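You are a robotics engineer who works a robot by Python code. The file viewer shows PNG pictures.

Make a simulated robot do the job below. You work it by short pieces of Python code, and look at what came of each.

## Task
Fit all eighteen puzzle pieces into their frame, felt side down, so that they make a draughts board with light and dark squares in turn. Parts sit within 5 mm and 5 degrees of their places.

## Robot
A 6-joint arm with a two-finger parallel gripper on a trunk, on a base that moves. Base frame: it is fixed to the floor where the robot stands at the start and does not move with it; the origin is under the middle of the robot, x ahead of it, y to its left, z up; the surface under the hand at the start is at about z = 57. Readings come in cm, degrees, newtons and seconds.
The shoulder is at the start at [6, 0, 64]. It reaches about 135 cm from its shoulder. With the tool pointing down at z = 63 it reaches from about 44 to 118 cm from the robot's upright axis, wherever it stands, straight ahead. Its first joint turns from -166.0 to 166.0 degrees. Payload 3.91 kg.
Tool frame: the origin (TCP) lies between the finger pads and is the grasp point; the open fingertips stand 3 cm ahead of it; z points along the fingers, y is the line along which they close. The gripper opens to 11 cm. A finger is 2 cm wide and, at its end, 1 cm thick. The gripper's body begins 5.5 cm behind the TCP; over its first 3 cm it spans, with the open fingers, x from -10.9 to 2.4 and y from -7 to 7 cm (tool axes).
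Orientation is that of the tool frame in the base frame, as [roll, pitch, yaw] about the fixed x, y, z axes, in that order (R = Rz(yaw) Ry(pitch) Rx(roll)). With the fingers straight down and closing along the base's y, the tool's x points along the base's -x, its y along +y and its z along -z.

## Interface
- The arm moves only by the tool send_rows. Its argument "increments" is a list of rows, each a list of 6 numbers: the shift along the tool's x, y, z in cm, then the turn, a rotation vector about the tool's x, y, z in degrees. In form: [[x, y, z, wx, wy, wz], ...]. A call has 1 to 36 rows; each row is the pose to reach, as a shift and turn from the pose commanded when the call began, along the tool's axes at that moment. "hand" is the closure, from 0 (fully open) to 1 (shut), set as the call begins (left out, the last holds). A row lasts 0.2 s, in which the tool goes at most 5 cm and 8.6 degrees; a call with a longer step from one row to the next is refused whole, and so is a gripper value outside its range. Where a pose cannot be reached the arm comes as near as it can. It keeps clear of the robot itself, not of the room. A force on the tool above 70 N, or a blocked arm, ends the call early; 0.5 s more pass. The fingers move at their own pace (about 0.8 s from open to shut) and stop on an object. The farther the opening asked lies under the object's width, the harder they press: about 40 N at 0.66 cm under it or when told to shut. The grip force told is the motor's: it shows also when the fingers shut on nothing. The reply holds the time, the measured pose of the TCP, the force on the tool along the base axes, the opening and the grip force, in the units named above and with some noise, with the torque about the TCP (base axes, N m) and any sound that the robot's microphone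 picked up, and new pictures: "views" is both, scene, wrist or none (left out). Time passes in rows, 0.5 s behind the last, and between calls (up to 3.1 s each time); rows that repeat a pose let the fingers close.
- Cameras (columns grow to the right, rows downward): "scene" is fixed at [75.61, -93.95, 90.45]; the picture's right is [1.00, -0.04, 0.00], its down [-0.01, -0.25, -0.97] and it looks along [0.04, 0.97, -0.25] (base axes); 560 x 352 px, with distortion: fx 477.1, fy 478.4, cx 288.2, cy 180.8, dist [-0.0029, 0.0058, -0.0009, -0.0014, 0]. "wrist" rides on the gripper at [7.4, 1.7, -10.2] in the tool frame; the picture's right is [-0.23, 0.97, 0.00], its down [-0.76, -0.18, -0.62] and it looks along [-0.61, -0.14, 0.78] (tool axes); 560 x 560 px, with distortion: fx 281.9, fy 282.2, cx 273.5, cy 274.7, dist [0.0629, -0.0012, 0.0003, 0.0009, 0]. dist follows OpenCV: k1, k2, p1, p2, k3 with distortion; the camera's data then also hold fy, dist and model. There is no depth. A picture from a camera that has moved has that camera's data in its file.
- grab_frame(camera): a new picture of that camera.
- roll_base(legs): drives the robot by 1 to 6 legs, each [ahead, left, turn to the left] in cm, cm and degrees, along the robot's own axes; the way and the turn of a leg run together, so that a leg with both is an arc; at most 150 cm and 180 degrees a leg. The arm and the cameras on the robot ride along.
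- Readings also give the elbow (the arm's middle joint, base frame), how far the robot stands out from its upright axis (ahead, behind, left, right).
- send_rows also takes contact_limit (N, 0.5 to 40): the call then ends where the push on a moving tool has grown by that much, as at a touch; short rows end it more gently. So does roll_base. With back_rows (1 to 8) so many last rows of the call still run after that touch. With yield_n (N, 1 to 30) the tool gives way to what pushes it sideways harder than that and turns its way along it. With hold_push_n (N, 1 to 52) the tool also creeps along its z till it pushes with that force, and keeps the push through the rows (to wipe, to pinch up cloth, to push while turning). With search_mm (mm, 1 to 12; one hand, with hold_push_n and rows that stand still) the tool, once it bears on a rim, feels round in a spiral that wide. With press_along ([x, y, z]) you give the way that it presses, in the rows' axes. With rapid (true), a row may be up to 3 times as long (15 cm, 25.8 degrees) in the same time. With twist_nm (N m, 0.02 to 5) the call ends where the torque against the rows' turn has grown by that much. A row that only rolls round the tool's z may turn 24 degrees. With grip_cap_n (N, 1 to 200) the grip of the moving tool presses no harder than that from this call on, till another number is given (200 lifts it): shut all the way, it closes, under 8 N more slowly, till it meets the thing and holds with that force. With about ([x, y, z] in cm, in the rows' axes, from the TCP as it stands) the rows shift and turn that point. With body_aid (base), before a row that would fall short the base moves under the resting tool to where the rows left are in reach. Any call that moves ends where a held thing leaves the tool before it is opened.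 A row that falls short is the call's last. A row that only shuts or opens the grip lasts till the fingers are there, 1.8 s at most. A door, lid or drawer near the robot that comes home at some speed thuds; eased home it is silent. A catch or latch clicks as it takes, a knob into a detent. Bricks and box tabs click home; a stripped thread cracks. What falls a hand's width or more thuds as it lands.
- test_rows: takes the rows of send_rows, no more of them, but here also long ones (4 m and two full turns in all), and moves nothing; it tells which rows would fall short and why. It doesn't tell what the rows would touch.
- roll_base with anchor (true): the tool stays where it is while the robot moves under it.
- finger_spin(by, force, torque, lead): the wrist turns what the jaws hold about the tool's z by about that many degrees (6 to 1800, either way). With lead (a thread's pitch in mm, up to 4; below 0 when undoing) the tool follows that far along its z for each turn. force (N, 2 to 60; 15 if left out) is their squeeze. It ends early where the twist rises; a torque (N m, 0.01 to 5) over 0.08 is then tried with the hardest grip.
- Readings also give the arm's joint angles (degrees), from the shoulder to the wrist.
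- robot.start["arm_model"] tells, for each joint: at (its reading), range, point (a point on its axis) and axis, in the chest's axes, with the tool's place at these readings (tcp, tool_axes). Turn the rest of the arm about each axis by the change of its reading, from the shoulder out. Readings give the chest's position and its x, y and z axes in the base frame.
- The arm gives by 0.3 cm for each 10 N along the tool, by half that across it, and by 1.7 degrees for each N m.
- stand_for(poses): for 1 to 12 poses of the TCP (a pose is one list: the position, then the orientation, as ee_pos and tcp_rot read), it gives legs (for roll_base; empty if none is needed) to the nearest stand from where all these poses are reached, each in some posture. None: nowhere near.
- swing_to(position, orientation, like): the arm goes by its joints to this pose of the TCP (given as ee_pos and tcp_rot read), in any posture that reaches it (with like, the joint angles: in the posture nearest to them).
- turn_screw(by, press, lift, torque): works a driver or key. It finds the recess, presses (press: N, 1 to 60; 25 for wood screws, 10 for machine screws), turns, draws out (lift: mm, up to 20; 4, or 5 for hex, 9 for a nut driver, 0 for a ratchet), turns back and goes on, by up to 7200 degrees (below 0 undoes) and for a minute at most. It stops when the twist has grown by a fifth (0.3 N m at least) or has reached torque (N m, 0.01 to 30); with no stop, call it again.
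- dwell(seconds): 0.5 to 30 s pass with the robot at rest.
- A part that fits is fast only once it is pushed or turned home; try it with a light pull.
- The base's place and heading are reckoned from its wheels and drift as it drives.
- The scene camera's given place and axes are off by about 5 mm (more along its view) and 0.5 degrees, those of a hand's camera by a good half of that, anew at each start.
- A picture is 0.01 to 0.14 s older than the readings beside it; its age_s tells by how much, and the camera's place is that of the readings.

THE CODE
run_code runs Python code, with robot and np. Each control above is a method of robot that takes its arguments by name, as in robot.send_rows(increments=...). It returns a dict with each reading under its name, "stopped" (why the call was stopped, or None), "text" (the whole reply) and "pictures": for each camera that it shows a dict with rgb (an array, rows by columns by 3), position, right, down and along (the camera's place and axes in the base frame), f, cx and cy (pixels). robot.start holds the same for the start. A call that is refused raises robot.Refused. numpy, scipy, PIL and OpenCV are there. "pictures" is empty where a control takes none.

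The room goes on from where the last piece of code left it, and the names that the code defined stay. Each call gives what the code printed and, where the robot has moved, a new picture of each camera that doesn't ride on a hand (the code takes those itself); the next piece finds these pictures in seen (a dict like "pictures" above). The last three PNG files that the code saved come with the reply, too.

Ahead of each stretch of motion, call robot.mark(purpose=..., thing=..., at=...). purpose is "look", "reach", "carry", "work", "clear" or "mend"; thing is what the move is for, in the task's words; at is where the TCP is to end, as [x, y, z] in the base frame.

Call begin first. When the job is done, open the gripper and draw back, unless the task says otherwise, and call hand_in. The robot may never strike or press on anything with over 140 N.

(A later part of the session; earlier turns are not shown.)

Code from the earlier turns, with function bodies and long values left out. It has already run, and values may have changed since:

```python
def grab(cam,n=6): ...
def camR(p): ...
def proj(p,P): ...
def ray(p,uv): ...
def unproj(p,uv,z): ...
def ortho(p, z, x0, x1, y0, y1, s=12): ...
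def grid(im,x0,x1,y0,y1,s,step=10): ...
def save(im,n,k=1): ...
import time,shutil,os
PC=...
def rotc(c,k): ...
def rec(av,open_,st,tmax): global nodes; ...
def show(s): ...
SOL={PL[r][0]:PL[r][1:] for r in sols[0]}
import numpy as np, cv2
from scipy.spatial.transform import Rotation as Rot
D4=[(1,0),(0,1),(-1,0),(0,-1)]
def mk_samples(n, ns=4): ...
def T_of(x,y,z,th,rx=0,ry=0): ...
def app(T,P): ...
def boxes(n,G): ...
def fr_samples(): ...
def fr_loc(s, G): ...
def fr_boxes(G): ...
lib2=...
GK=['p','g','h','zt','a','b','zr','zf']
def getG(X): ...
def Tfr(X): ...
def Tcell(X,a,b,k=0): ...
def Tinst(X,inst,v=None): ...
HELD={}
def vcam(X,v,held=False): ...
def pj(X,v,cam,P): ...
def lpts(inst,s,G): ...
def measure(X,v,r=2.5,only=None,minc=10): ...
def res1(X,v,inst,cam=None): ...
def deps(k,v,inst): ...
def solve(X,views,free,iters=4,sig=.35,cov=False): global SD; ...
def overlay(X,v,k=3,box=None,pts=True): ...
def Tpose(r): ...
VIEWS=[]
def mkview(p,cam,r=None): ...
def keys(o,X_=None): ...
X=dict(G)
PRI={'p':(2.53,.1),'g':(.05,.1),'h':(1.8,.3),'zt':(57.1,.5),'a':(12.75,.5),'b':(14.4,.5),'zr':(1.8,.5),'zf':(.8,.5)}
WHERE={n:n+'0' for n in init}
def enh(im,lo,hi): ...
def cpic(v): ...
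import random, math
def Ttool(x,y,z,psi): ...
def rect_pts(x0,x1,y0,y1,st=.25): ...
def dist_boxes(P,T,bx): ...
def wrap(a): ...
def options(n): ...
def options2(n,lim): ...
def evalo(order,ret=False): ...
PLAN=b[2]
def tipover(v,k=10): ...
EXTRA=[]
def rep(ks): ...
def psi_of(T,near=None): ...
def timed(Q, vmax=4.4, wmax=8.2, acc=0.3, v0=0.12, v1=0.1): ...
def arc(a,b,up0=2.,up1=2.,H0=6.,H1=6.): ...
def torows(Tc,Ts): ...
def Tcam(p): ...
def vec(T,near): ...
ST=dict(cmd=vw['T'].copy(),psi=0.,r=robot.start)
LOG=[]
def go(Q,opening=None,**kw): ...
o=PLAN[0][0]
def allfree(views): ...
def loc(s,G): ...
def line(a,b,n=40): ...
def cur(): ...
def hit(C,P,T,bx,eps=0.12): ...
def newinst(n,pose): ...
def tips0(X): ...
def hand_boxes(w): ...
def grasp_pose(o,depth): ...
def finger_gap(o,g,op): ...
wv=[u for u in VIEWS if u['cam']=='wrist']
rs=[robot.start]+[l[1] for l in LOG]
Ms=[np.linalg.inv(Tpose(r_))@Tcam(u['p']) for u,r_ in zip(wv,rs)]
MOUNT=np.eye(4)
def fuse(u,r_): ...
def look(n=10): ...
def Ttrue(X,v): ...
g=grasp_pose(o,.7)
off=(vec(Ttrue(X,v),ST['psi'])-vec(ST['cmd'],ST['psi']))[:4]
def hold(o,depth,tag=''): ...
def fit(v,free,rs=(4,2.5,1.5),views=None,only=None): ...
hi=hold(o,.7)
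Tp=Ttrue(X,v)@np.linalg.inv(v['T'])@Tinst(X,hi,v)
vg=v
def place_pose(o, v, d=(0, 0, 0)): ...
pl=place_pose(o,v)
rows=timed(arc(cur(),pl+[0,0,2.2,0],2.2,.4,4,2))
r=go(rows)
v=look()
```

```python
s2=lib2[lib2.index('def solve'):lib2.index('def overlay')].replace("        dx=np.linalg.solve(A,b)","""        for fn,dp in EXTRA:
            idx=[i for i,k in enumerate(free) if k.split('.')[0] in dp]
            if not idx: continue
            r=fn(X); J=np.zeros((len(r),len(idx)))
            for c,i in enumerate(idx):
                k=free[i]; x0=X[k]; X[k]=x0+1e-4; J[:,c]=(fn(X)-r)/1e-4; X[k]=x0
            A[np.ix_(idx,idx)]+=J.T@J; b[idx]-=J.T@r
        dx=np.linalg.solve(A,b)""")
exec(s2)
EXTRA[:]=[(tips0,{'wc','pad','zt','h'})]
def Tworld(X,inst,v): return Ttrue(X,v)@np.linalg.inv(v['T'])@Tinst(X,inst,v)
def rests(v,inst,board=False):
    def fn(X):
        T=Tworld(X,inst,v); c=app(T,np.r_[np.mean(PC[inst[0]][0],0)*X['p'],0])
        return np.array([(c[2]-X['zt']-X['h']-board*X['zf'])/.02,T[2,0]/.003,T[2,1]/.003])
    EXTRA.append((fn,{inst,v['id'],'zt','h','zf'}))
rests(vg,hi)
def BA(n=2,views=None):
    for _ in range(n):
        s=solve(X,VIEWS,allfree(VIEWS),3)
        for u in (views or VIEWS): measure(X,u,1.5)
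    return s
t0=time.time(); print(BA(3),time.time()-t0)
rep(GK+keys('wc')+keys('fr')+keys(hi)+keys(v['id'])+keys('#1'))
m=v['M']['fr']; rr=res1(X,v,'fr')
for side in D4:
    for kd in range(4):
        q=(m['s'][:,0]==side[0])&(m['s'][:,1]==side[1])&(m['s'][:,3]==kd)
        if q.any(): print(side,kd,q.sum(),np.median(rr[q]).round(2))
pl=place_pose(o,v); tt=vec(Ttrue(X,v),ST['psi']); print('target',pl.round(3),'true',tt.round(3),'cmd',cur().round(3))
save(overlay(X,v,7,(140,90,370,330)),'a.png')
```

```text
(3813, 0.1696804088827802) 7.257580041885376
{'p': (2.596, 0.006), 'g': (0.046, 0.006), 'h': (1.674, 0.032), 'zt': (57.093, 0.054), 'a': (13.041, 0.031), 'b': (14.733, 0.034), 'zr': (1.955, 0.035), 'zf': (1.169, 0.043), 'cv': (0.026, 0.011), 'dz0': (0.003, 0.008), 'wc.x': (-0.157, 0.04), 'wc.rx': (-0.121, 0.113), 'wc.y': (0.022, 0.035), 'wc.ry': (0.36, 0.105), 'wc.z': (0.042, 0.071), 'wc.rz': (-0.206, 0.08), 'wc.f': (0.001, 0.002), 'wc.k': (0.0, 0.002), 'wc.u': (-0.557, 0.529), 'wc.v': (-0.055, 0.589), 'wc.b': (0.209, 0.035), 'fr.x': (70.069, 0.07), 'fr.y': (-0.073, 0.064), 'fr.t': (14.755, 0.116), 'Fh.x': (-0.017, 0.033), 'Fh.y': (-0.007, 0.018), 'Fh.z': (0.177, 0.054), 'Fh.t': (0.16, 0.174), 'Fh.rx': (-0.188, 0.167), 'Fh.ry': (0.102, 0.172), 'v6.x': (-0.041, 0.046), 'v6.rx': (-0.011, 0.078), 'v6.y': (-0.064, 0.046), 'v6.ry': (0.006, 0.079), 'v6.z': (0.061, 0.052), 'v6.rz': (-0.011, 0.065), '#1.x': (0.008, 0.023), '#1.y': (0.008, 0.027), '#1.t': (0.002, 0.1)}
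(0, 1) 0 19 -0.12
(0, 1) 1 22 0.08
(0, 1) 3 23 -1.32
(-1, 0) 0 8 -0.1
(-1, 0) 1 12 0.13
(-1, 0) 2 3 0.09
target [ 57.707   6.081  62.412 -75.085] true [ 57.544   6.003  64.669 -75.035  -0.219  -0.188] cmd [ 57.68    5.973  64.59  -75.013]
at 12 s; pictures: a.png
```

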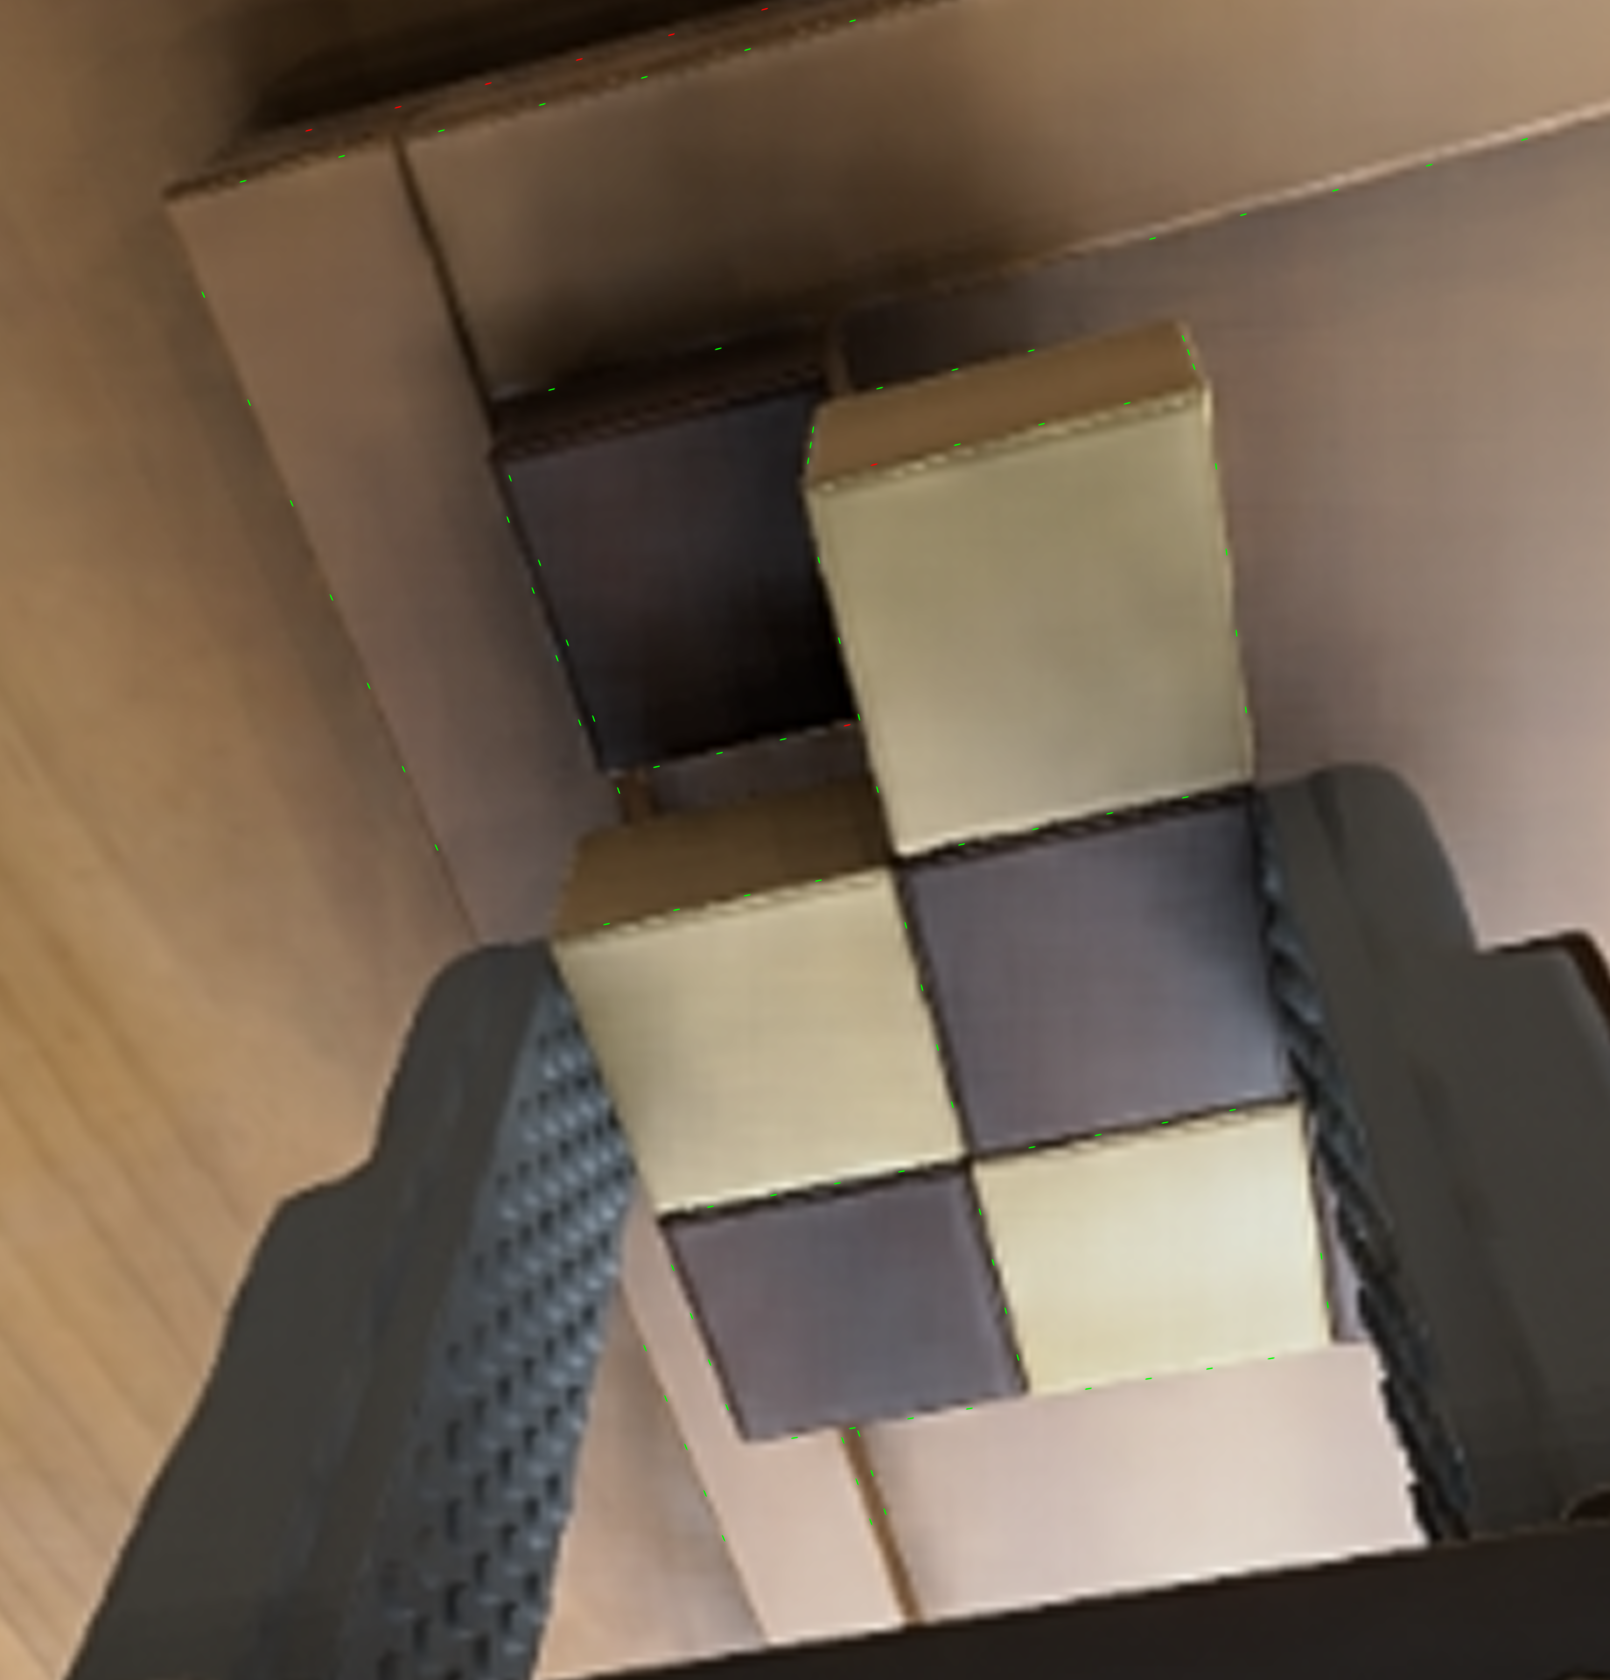

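```python
def delta(o,v,tgt=(0,0,0)):
    # world shift (of the piece's middle) and turn that bring the held piece on its place; tgt: wanted offset in frame axes
    n=o['n']; k,a,b,_=SOL[n]; m=np.r_[np.mean(PC[n][0],0)*X['p'],-X['h']*.6]
    Tw=Tworld(X,WHERE[n],v); Tt=Tcell(X,a,b,k); c=app(Tw,m)
    d=app(Tt,m)+Tfr(X)[:3,:3]@[tgt[0],tgt[1],0]-c; dth=wrap(math.degrees(math.atan2(Tt[1,0],Tt[0,0])-math.atan2(Tw[1,0],Tw[0,0]))+tgt[2])
    tcp=Ttrue(X,v)[:3,3]; dt=d+Rot.from_euler('z',dth,degrees=True).apply(tcp-c)-(tcp-c)
    df=-Tfr(X)[:3,:3].T@(app(Tt,m)-c)
    print(n,'off its place (frame axes) x %.3f y %.3f z %.3f turn %.2f | tilt %.2f %.2f'%(*df,-(dth-tgt[2]),math.degrees(Tw[2,0]),math.degrees(Tw[2,1])))
    return np.r_[dt,dth]
d=delta(o,v); print(d)
c0=cur(); a=c0+[d[0],d[1],-.15,d[3]]; e=c0+d+[0,0,-.12,0]
rows=np.r_[[a],line(a,e,6)[1:]]
r=go(rows,contact_limit=4)
v=look(); print(fit(v,keys(v['id']))); print(BA(1,[v])); d=delta(o,v); rep(keys(v['id']))
save(overlay(X,v,5,(110,60,400,330)),'a.png')
```

```text
F off its place (frame axes) x -0.165 y -0.046 z 2.263 turn 0.05 | tilt 0.16 0.31
[ 0.14876231  0.0878033  -2.2632166  -0.05035712]
t 14.5 err [-0.13, 0.02, 0.32, -0.04, -0.26, -0.17] F [0.0, 0.2, 1.2] w 5.09 23.1 | stopped: stopped in row 6: the force on the tool changed by as much as was asked; the commanded pose now lies on the row's line, as far along as the tool got
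(112, 0.3275831919521805)
(3980, 0.17501399140046142)
F off its place (frame axes) x -0.043 y 0.054 z 0.110 turn 0.05 | tilt 0.15 0.32
{'v7.x': (-0.023, 0.039), 'v7.rx': (-0.008, 0.078), 'v7.y': (0.027, 0.037), 'v7.ry': (-0.005, 0.078), 'v7.z': (-0.01, 0.044), 'v7.rz': (0.013, 0.06)}
at 14 s; pictures: scene, a.png
```

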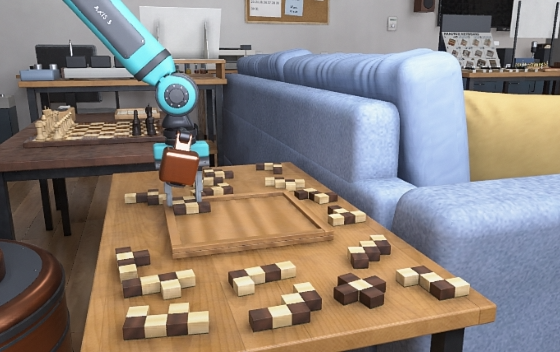

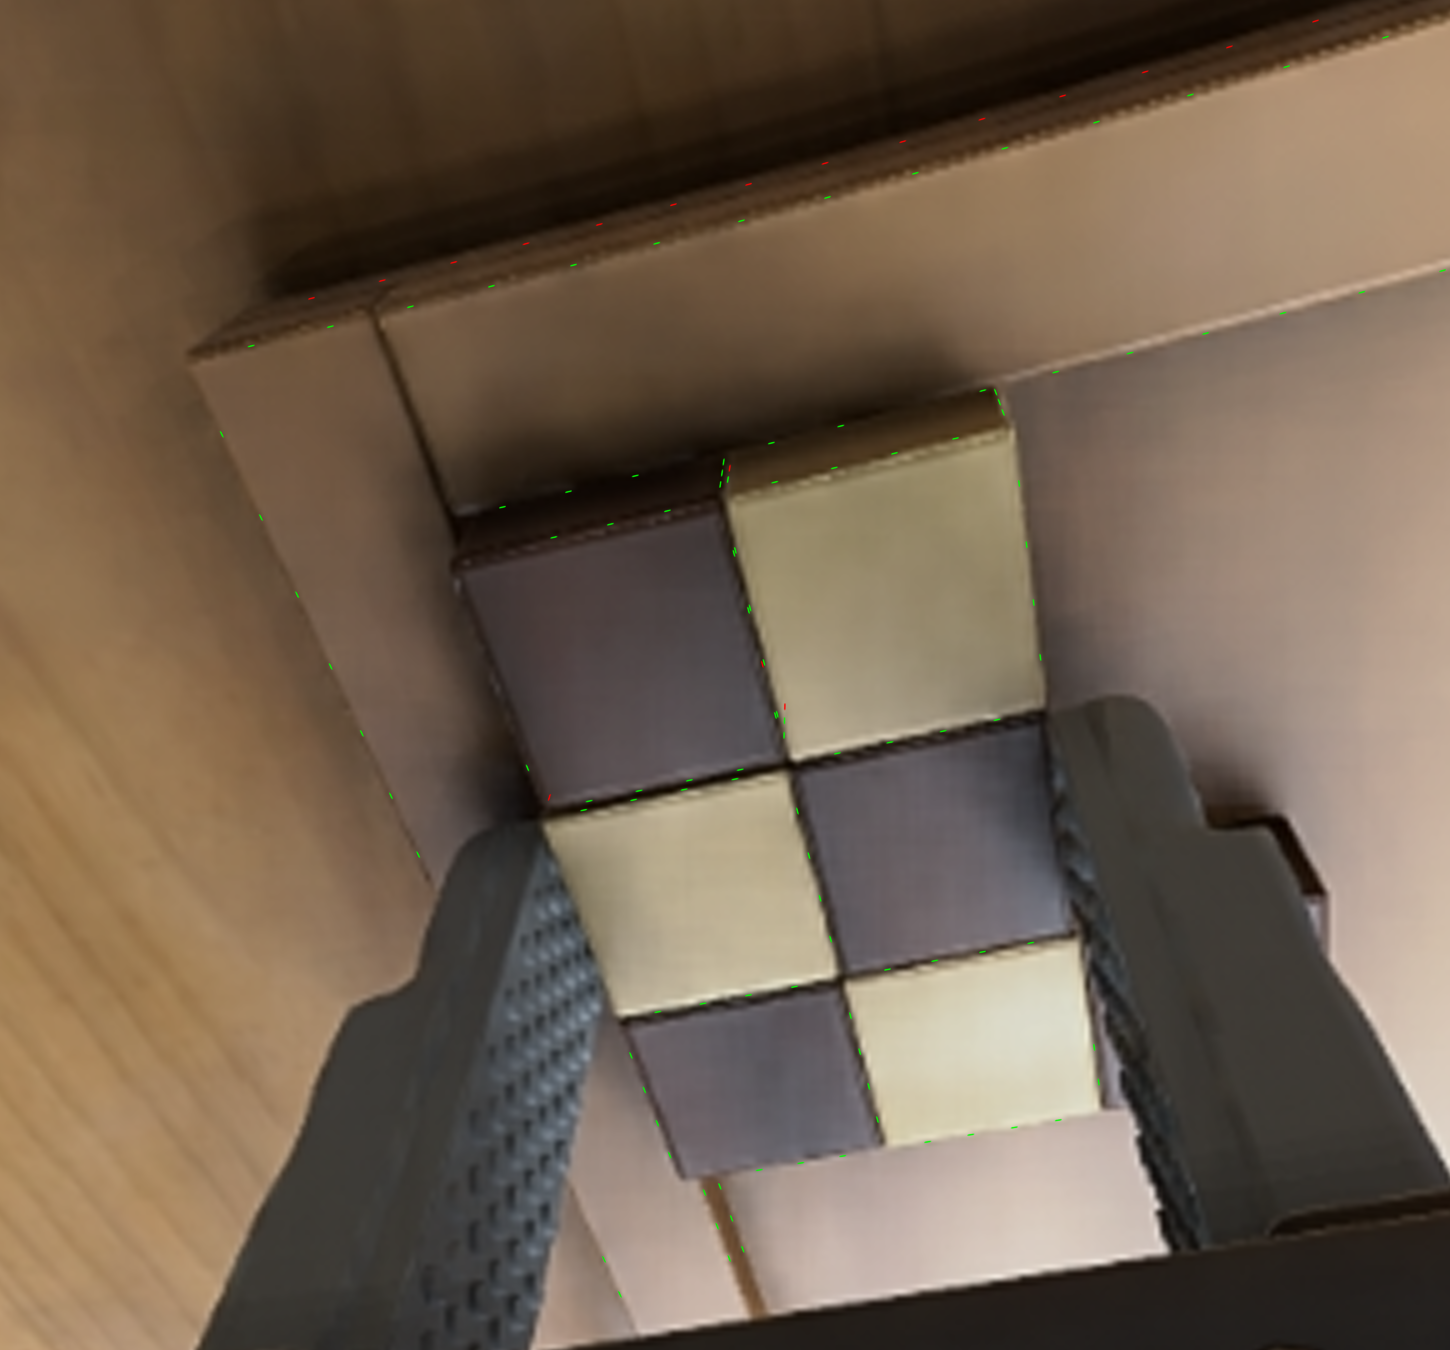

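```python
def resync():
    T=ST['cmd'].copy(); T[2,3]=ST['r']['ee_pos'][2]; ST['cmd']=T
resync()
# leave out outer edges that adjoin another piece
m2=lib2[lib2.index('def measure'):lib2.index('def res1')].replace("            ok&=~((kind==3)&~front)\n","""            ok&=~((kind==3)&~front)
            if inst[1]!='0':
                Pn=P+.4*nw-.25*T[:3,2]*(s[:,4:5]>.9)+.25*T[:3,2]*(s[:,4:5]<.1)
                for i2,(To,bx) in zip(v['objs'],occ):
                    if i2!=inst and i2[1]!='0':
                        q=app(np.linalg.inv(To),Pn); ins=((q[:,None]>bx[None,:,:3])&(q[:,None]<bx[None,:,3:])).all(2).any(1)
                        ok&=~(ins&(kind>0)&(kind<4))
""")
exec(m2)
X['#1.z']=0.; PRI['#1.z']=(0,.06)
rests(v,hi,True); vb=v
print(BA(2)); rep(GK+keys('#1')+keys('fr')); d=delta(o,v)
def settle(o,v):
    n=o['n']; k,a,b,_=SOL[n]; m=np.r_[np.mean(PC[n][0],0)*X['p'],0]
    Tw=Tworld(X,WHERE[n],v); Tt=Tcell(X,a,b,k); df=Tfr(X)[:3,:3].T@(app(Tw,m)-app(Tt,m))
    th=wrap(math.degrees(math.atan2(Tw[1,0],Tw[0,0])-math.atan2(Tt[1,0],Tt[0,0]))); inst=n+'1'
    for k,val,sd in (('x',df[0],.1),('y',df[1],.1),('t',th,.6)): X[inst+'.'+k]=float(val); PRI[inst+'.'+k]=(float(val),sd)
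    WHERE[n]=inst; return inst
pi_=settle(o,v); rep(keys(pi_))
c0=cur(); robot.mark(purpose='clear',thing='puzzle piece F',at=(c0[:3]+[0,0,3]).round(1).tolist())
r=go(np.r_[[c0,c0],timed(line(c0,c0+[0,0,3,0]),v1=.3)],6.0)
v=look(); print(fit(v,keys(v['id'])+keys(pi_))); print(BA(1,[v])); rep(keys(pi_)+keys(v['id'])+keys('#1'))
save(overlay(X,v,4,(80,20,440,330)),'a.png')
```

```text
(3951, 0.17605303150702784)
{'p': (2.598, 0.006), 'g': (0.045, 0.006), 'h': (1.691, 0.032), 'zt': (57.078, 0.053), 'a': (13.049, 0.03), 'b': (14.734, 0.032), 'zr': (1.973, 0.035), 'zf': (1.218, 0.041), 'cv': (0.027, 0.01), 'dz0': (0.002, 0.008), '#1.x': (0.012, 0.022), '#1.y': (0.009, 0.026), '#1.t': (0.001, 0.1), '#1.z': (-0.016, 0.045), 'fr.x': (70.092, 0.06), 'fr.y': (-0.089, 0.057), 'fr.t': (14.749, 0.107)}
F off its place (frame axes) x -0.054 y 0.033 z 0.007 turn 0.04 | tilt 0.07 0.14
{'F1.x': (-0.057, 0.0), 'F1.y': (0.034, 0.0), 'F1.t': (0.041, 0.0)}
t 16.2 err [-0.12, 0.04, 0.0, -0.04, -0.26, -0.17] F [0.1, -0.3, -0.1] w 5.95 0.1 | stopped: None
(191, 0.1532364546343036)
(4140, 0.1740163005945604)
{'F1.x': (-0.052, 0.026), 'F1.y': (0.027, 0.028), 'F1.t': (0.003, 0.23), 'v8.x': (-0.051, 0.034), 'v8.rx': (-0.006, 0.076), 'v8.y': (-0.012, 0.033), 'v8.ry': (0.016, 0.078), 'v8.z': (0.024, 0.041), 'v8.rz': (-0.021, 0.055), '#1.x': (0.013, 0.022), '#1.y': (0.008, 0.026), '#1.t': (0.0, 0.1), '#1.z': (-0.014, 0.044)}
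at 16 s; pictures: scene, a.png
```

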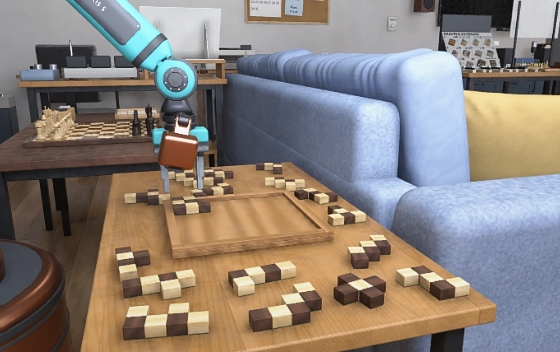

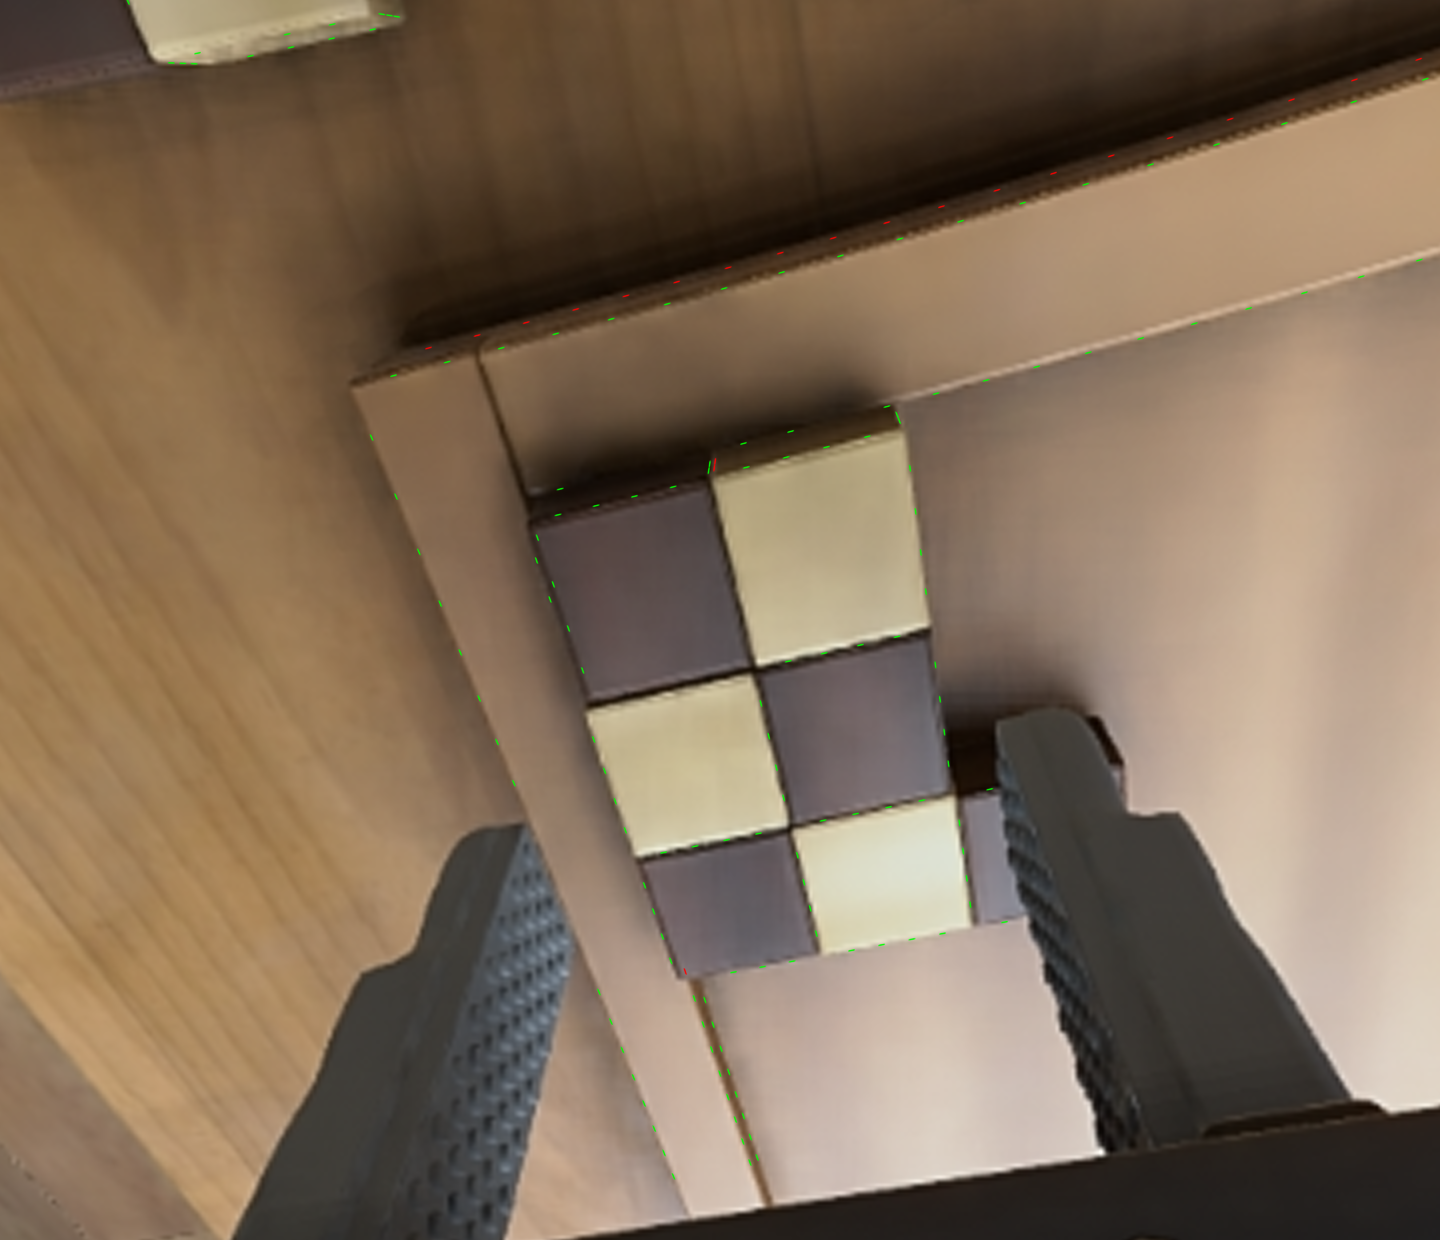

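```python
lib3=r'''
def lin(v,sig=.35):
    ks=[k for k in X if any(deps(k,v,i) for i in v['M'])]; A=np.zeros((len(ks),len(ks))); b=np.zeros(len(ks)); rr=[]
    for inst,m in v['M'].items():
        idx=[i for i,k in enumerate(ks) if deps(k,v,inst)]
        cam=vcam(X,v,inst[1]=='h'); r=res1(X,v,inst,cam); J=np.zeros((len(r),len(idx)))
        for c,i in enumerate(idx):
            k=ks[i]; x0=X[k]; X[k]=x0+1e-4; o=k.split('.')[0]
            J[:,c]=(res1(X,v,inst,None if (o in('wc','sc') or o==v['id']) else cam)-r)/1e-4; X[k]=x0
        w=(m['w']/sig)**2/(1+(r/(1.5*sig))**2)*v.get('wt',1)*.3
        A[np.ix_(idx,idx)]+=J.T@(J*w[:,None]); b[idx]-=J.T@(r*w); rr.append(r)
    v['L']=(ks,A,b,np.array([X[k] for k in ks])); v['med']=float(np.median(np.abs(np.concatenate(rr)))) if rr else 0
def gsolve(active,iters=2):
    global SD
    free=list(X); ix={k:i for i,k in enumerate(free)}; n=len(free)
    for it in range(iters):
        A=np.zeros((n,n)); b=np.zeros(n)
        for v in VIEWS:
            if not v['M']: continue
            if 'L' not in v or any(v is u for u in active): lin(v)
            ks,a,bb,x0=v['L']; idx=[ix[k] for k in ks]
            A[np.ix_(idx,idx)]+=a; b[idx]+=bb-a@(np.array([X[k] for k in ks])-x0)
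        for i,k in enumerate(free):
            m0,sd=PRI.get(k,(X[k],3.)); A[i,i]+=1/sd**2; b[i]-=(X[k]-m0)/sd**2
        for fn,dp in EXTRA:
            idx=[i for i,k in enumerate(free) if k.split('.')[0] in dp]
            r=fn(X); J=np.zeros((len(r),len(idx)))
            for c,i in enumerate(idx):
                k=free[i]; x0=X[k]; X[k]=x0+1e-4; J[:,c]=(fn(X)-r)/1e-4; X[k]=x0
            A[np.ix_(idx,idx)]+=J.T@J; b[idx]-=J.T@r
        dx=np.linalg.solve(A,b)
        for k,d in zip(free,dx): X[k]+=float(d)
    SD=dict(zip(free,np.sqrt(np.diag(np.linalg.inv(A)))))
def absorb(v,extra=(),rs=(5,3,2)):
    i=v['id']; old={k:PRI[k] for k in keys(i)}
    for k in 'xyz': PRI[i+'.'+k]=(0,.15)
    fit(v,keys(i)+[k for e in extra for k in keys(e)],rs); PRI.update(old)
    measure(X,v,1.5); gsolve([v]); measure(X,v,1.5); gsolve([v],1)
    q={k:(len(m['s']),round(float(np.median(np.abs(res1(X,v,k)))),2)) for k,m in v['M'].items() if len(m['s'])>8}
    print(i,'corr',np.round([X[i+'.'+k] for k in ('x','y','z','rz')],2).tolist(),q)
def good(v,inst):
    m=v['M'].get(inst)
    return m is not None and ((m['kind']==0)&(np.abs(res1(X,v,inst))<.8)).sum()>=8 and np.median(np.abs(res1(X,v,inst)))<.5
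def depth_of(o,drop): return .65 if drop else (.78 if 'rim' in o['nb'] else 1.05)
def width_of(o): return o['L']*X['p']-2*X['g']
class Halt(Exception): pass
def reach(o,drop):
    n=o['n']; g=grasp_pose(o,depth_of(o,drop)); op=width_of(o)+2.0; print('== reach',n,g.round(2),finger_gap(o,g,op))
    robot.mark(purpose='reach',thing='puzzle piece '+n,at=g[:3].round(1).tolist())
    h=g+[0,0,depth_of(o,drop)+1.3,0]; dist=np.hypot(*(h-cur())[:2]); H=min(5,1.5+dist/8)
    rows=timed(arc(cur(),h,0,.5,H*.6,H+1),v0=.2); t=robot.test_rows(increments=torows(ST['cmd'],[Ttool(*q) for q in rows]))['text']
    if 'every row is in reach' not in t: raise Halt(t)
    r=go(rows,op)
    if r['stopped']: raise Halt(r['text'])
    v=look(); absorb(v,[WHERE[n]]); ST['v']=v
    if not good(v,WHERE[n]): raise Halt('piece not as expected')
    return v
def pick(o,drop):
    n=o['n']; v=ST['v']; dp=depth_of(o,drop); g=grasp_pose(o,dp)
    off=(vec(Ttrue(X,v),ST['psi'])-vec(ST['cmd'],ST['psi']))[:4]; off[2]+=.05
    r=go(timed(line(cur(),g-off),vmax=.8,acc=.6,v0=.5,v1=.3),contact_limit=6)
    if r['stopped']: resync(); raise Halt(r['text'])
    r=go([cur()],width_of(o)-.5)
    if abs(r['grip_width']-width_of(o))>.2 or r['finger_force']<12: raise Halt(r['text'])
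    hi=hold(o,dp,ST.get('tag','')); v=look(); fit(v,keys(hi),(5,3),only=[hi]); rests(v,hi); absorb(v,[hi],(3,2)); ST['v']=v
    print('held',np.round([X[k] for k in keys(hi)],2).tolist(),'depth %.2f'%(dp-X[hi+'.z']))
    if not good(v,hi): raise Halt('held piece not as expected')
def carry(o,hov=2.15):
    n=o['n']; pl=place_pose(o,ST['v']); robot.mark(purpose='carry',thing='puzzle piece '+n,at=pl[:3].round(1).tolist())
    rows=timed(arc(cur(),pl+[0,0,hov,0],2.6,.4,4.5,2.5)); t=robot.test_rows(increments=torows(ST['cmd'],[Ttool(*q) for q in rows]))['text']
    if 'every row is in reach' not in t: raise Halt(t)
    r=go(rows)
    if r['stopped']: raise Halt(r['text'])
    hi=WHERE[n]; v=look(); old={k:X[k] for k in keys(hi)}
    measure(X,v,3,[hi]); print('slip px',np.median(np.abs(res1(X,v,hi))).round(2))
    absorb(v); ST['v']=v; d=delta(o,v)
    if not good(v,hi): raise Halt('held piece not as expected')
    return d
def showv(v=None,name='a.png'): save(overlay(X,v or ST['v'],2.6,(0,0,560,380)),name)
'''
exec(lib3)
gsolve(VIEWS,1); ST['v']=v
o,drop=PLAN[1]
try:
    reach(o,drop); showv(name='b.png'); pick(o,drop); d=carry(o)
finally: showv()
rep(GK+keys('fr'))
```

```text
== reach M [ 61.6  -30.32  60.71 -70.68] [('M', 0.34), ('O', 4.08), ('N', 5.44)]
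t 19.7 err [0.0, 0.16, -0.08, -0.12, 0.34, 0.23] F [0.3, -0.6, 0.6] w 4.56 0.0 | stopped: None
v9 corr [-0.02, 0.01, -0.0, 0.01] {'L0': (31, 0.19), 'M0': (78, 0.21), 'N0': (53, 0.13), 'O0': (27, 0.28), 'P0': (15, 0.16)}
t 21.2 err [0.02, 0.13, -0.19, -0.13, 0.34, 0.23] F [0.3, -0.6, -0.9] w 4.56 0.2 | stopped: None
t 22.4 err [-0.14, 0.02, -0.12, -0.13, 0.32, 0.0] F [0.4, 0.7, -0.4] w 2.44 23.9 | stopped: None
v10 corr [0.04, 0.07, -0.01, -0.01] {'L0': (27, 0.34), 'Mh': (73, 0.26), 'N0': (49, 0.22)}
held [-0.04, 0.0, -0.05, 0.15, 0.07, -0.25] depth 1.10
t 28.1 err [0.09, 0.14, -0.12, -0.14, -0.0, 0.0] F [-0.2, -0.3, -0.8] w 2.44 23.7 | stopped: None
slip px 0.42
v11 corr [-0.02, -0.0, -0.06, -0.02] {'fr': (97, 0.15), 'J0': (96, 0.16), 'Mh': (74, 0.2)}
M off its place (frame axes) x 0.081 y 0.129 z 2.007 turn -0.13 | tilt 0.05 -0.27
{'p': (2.604, 0.004), 'g': (0.05, 0.004), 'h': (1.694, 0.027), 'zt': (57.066, 0.045), 'a': (13.08, 0.016), 'b': (14.774, 0.018), 'zr': (1.976, 0.03), 'zf': (1.215, 0.035), 'cv': (0.025, 0.008), 'dz0': (0.0, 0.006), 'fr.x': (70.171, 0.03), 'fr.y': (-0.113, 0.029), 'fr.t': (14.792, 0.064)}
at 28 s; pictures: scene, b.png, a.png
```

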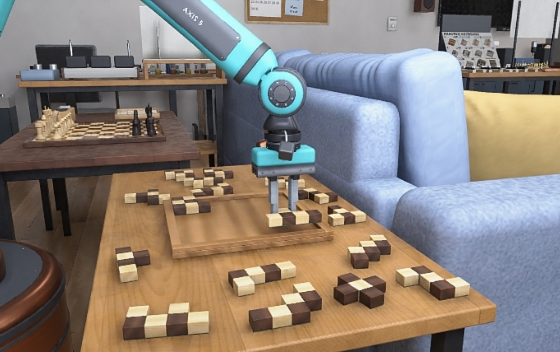

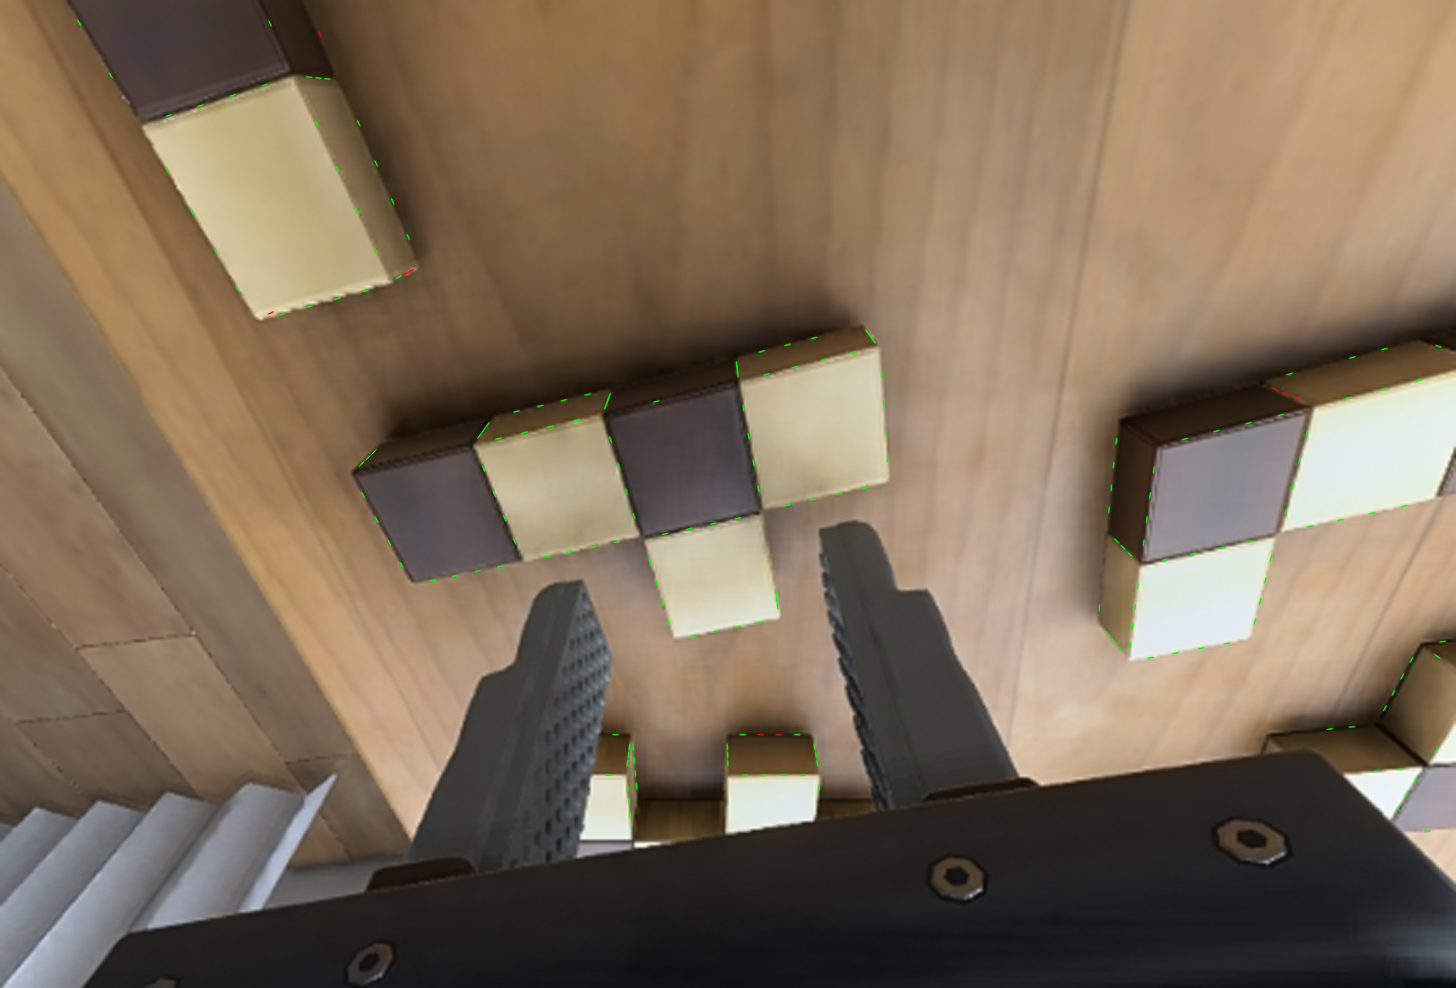

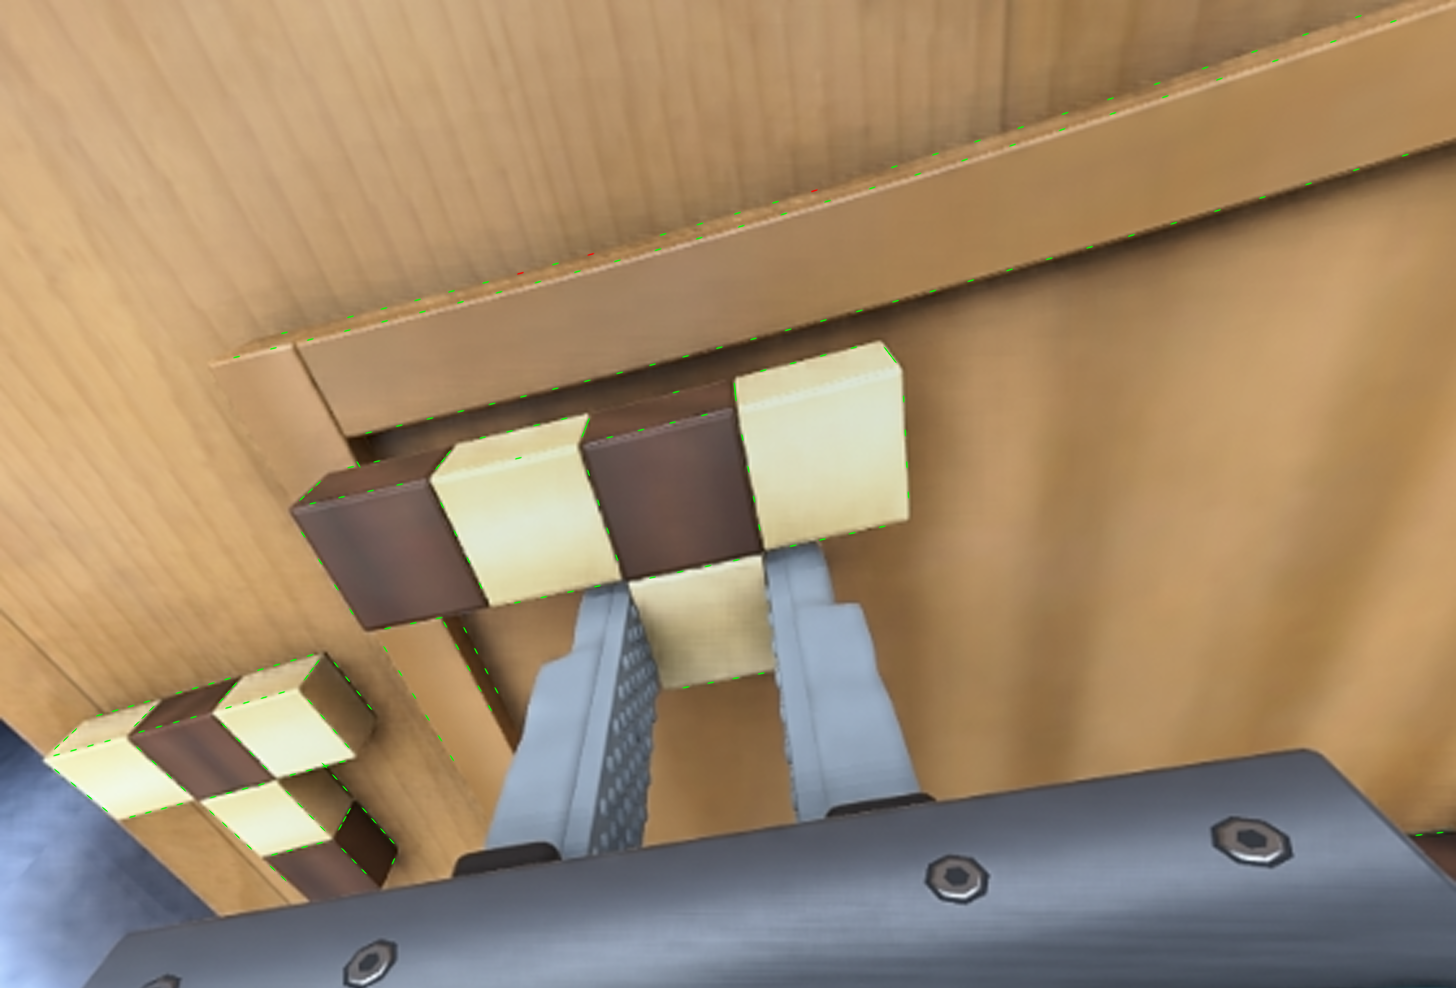

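```python
def res1(X,v,inst,cam=None):
    m=v['M'][inst]; cam=cam or vcam(X,v,inst[1]=='h')
    uv=pj(X,v,cam,app(Tinst(X,inst,v),lpts(inst,m['s'],getG(X))))
    return ((uv-m['uv'])*m['n']).sum(1)+m['pol']*(X[v['cam'][0]+'c.b']+X.get(v['id']+'.b',0)+(m['kind']==0)*X.get(v['id']+'.c',0))
def deps(k,v,inst):
    o=k.split('.')[0]
    if k in GK: return True
    if o==v['cam'][0]+'c' or o==inst: return True
    if o==v['id']: return inst[1]!='h' or k[-1] in 'bc'
    return o=='fr' and inst[1]=='1'
def addb(u):
    for k in 'bc': X[u['id']+'.'+k]=0.; PRI[u['id']+'.'+k]=(0,.3)
for u in VIEWS: addb(u)
_look=look
def look(n=10):
    v=_look(n); addb(v); return v
gsolve(VIEWS,3); rep(GK+keys('fr')); print([(u['id'],round(X[u['id']+'.b'],2),round(X[u['id']+'.c'],2),round(u['med'],2)) for u in VIEWS])
def insert(o,drop=False,tgt=(0,0,0),zend=-.03):
    n=o['n']; d=delta(o,ST['v'],tgt); c0=cur(); hi=WHERE[n]
    a=c0+[d[0],d[1],0,d[3]]; e=c0+d+[0,0,zend,0]; k=max(2,int(np.ceil((a[2]-e[2])/.48)))
    rows=np.r_[[a+[0,0,-.05,0]],line(a+[0,0,-.05,0],e,k+1)[1:]]
    r=go(rows,contact_limit=4)
    if r['stopped']: resync()
    v=look(); measure(X,v,3,[hi]); print('slip px',np.median(np.abs(res1(X,v,hi))).round(2))
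    absorb(v); ST['v']=v; return delta(o,v,tgt)
d=insert(o); showv()
```

```text
{'p': (2.606, 0.004), 'g': (0.056, 0.004), 'h': (1.712, 0.028), 'zt': (57.051, 0.045), 'a': (13.089, 0.017), 'b': (14.773, 0.018), 'zr': (1.998, 0.031), 'zf': (1.212, 0.036), 'cv': (0.015, 0.008), 'dz0': (0.002, 0.006), 'fr.x': (70.176, 0.03), 'fr.y': (-0.113, 0.029), 'fr.t': (14.772, 0.064)}
[('v0', -0.02, -0.01, 0.16), ('v1', -0.07, 0.17, 0.12), ('v2', -0.05, 0.27, 0.17), ('v3', 0.05, 0.14, 0.2), ('v4', 0.01, 0.32, 0.17), ('v5', 0.03, 0.32, 0.24), ('v6', 0.02, 0.26, 0.22), ('v7', 0.13, 0.17, 0.2), ('v8', 0.0, 0.24, 0.13), ('v9', 0.0, 0.22, 0.16), ('v10', 0.03, 0.28, 0.19), ('v11', -0.07, 0.14, 0.14)]
M off its place (frame axes) x 0.075 y 0.128 z 2.021 turn -0.08 | tilt 0.01 -0.27
t 29.7 err [0.03, 0.04, -0.05, -0.31, -0.0, 0.0] F [0.0, 0.1, -0.1] w 2.44 23.5 | stopped: None
slip px 0.2
v12 corr [-0.02, 0.07, -0.01, -0.01] {'fr': (96, 0.21), 'J0': (77, 0.12), 'Mh': (68, 0.15)}
M off its place (frame axes) x -0.050 y 0.067 z 0.020 turn -0.07 | tilt 0.07 -0.34
at 30 s; pictures: scene, a.png
```

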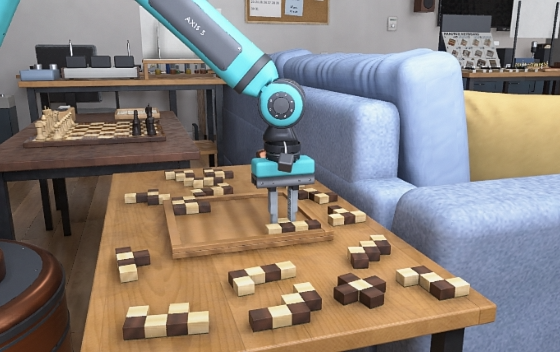

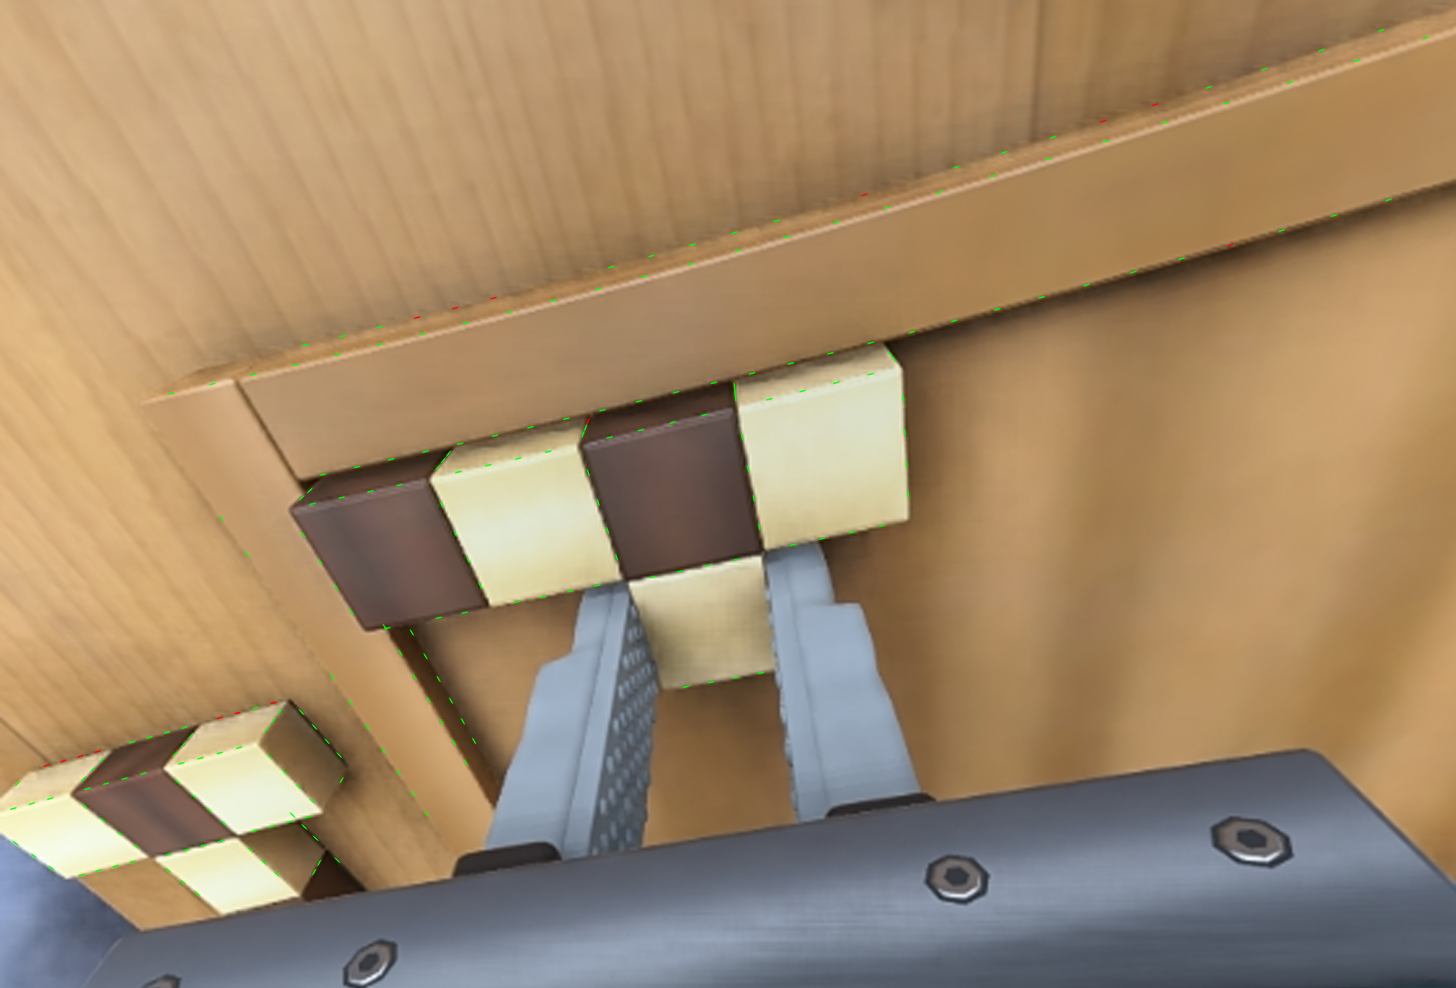

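```python
def table(i0=2):
    for u in VIEWS[i0:]:
        if 'cmd' not in u: continue
        c=vec(u['cmd'],0); e=vec(Ttrue(X,u),c[3])-c; az=math.atan2(c[1],c[0]-6); Rz=np.array([[math.cos(az),math.sin(az)],[-math.sin(az),math.cos(az)]])
        print(u['id'],u['r']['clock'],c[:4].round(2).tolist(),'rad/tan',(Rz@e[:2]).round(3).tolist(),'z %.3f psi %.2f'%(e[2],e[3]),'tilt',(Rz@e[4:]).round(2).tolist(),u['r']['joint angles'])
table()
```

```text
v2 3.5 [42.81, 24.02, 66.01, 10.42] rad/tan [-0.035, 0.112] z 0.134 psi 0.01 tilt [0.07, -0.15] [-33.3, -1.8, 0.0, 138.5, 0.1, 43.1, 22.8]
v3 4.9 [42.8, 24.1, 60.79, 10.44] rad/tan [-0.024, 0.196] z 0.977 psi 0.03 tilt [0.8, -0.57] [-33.2, 2.1, 0.0, 140.6, 1.4, 36.6, 21.6]
v4 6.3 [43.09, 30.57, 63.13, 9.61] rad/tan [-0.018, -0.026] z 0.097 psi 0.11 tilt [-0.18, -0.07] [-39.6, 4.2, 0.0, 135.6, -0.2, 40.0, 30.0]
v5 9.0 [42.99, 30.71, 60.99, 9.77] rad/tan [0.042, 0.104] z 0.274 psi 0.00 tilt [-0.16, -0.0] [-39.8, 6.0, 0.0, 136.3, -0.2, 37.6, 30.3]
v6 12.4 [57.68, 5.97, 64.59, -75.01] rad/tan [-0.093, 0.022] z 0.070 psi -0.02 tilt [-0.24, -0.17] [-6.7, 6.3, 0.0, 131.0, -0.2, 42.4, 82.0]
v7 14.5 [57.83, 6.06, 62.21, -75.06] rad/tan [-0.145, 0.058] z 0.273 psi 0.01 tilt [-0.22, -0.13] [-6.8, 8.1, 0.0, 131.8, -0.2, 39.8, 82.1]
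v8 16.2 [57.83, 6.06, 65.53, -75.06] rad/tan [-0.166, 0.029] z 0.061 psi 0.02 tilt [-0.29, -0.11] [-6.8, 5.7, 0.0, 130.4, -0.2, 43.6, 82.0]
v9 19.7 [61.6, -30.32, 63.06, -70.68] rad/tan [-0.124, 0.048] z -0.077 psi -0.08 tilt [0.06, 0.28] [28.6, 16.5, 0.0, 119.0, 0.1, 44.6, 42.1]
v10 22.4 [61.73, -30.55, 60.76, -70.67] rad/tan [-0.135, 0.03] z -0.086 psi -0.09 tilt [0.26, 0.11] [28.8, 18.2, 0.0, 119.5, 0.5, 42.1, 41.6]
v11 28.1 [78.78, -7.3, 64.03, 104.94] rad/tan [0.075, 0.101] z -0.108 psi -0.15 tilt [-0.01, 0.05] [5.6, 23.6, 0.0, 106.5, 0.0, 49.8, -110.4]
v12 29.7 [78.74, -7.45, 61.98, 105.01] rad/tan [0.011, 0.151] z -0.064 psi -0.26 tilt [0.04, 0.1] [5.7, 24.7, 0.0, 107.3, 0.0, 47.9, -110.4]
at 30 s; pictures: none, as the robot has not moved
```

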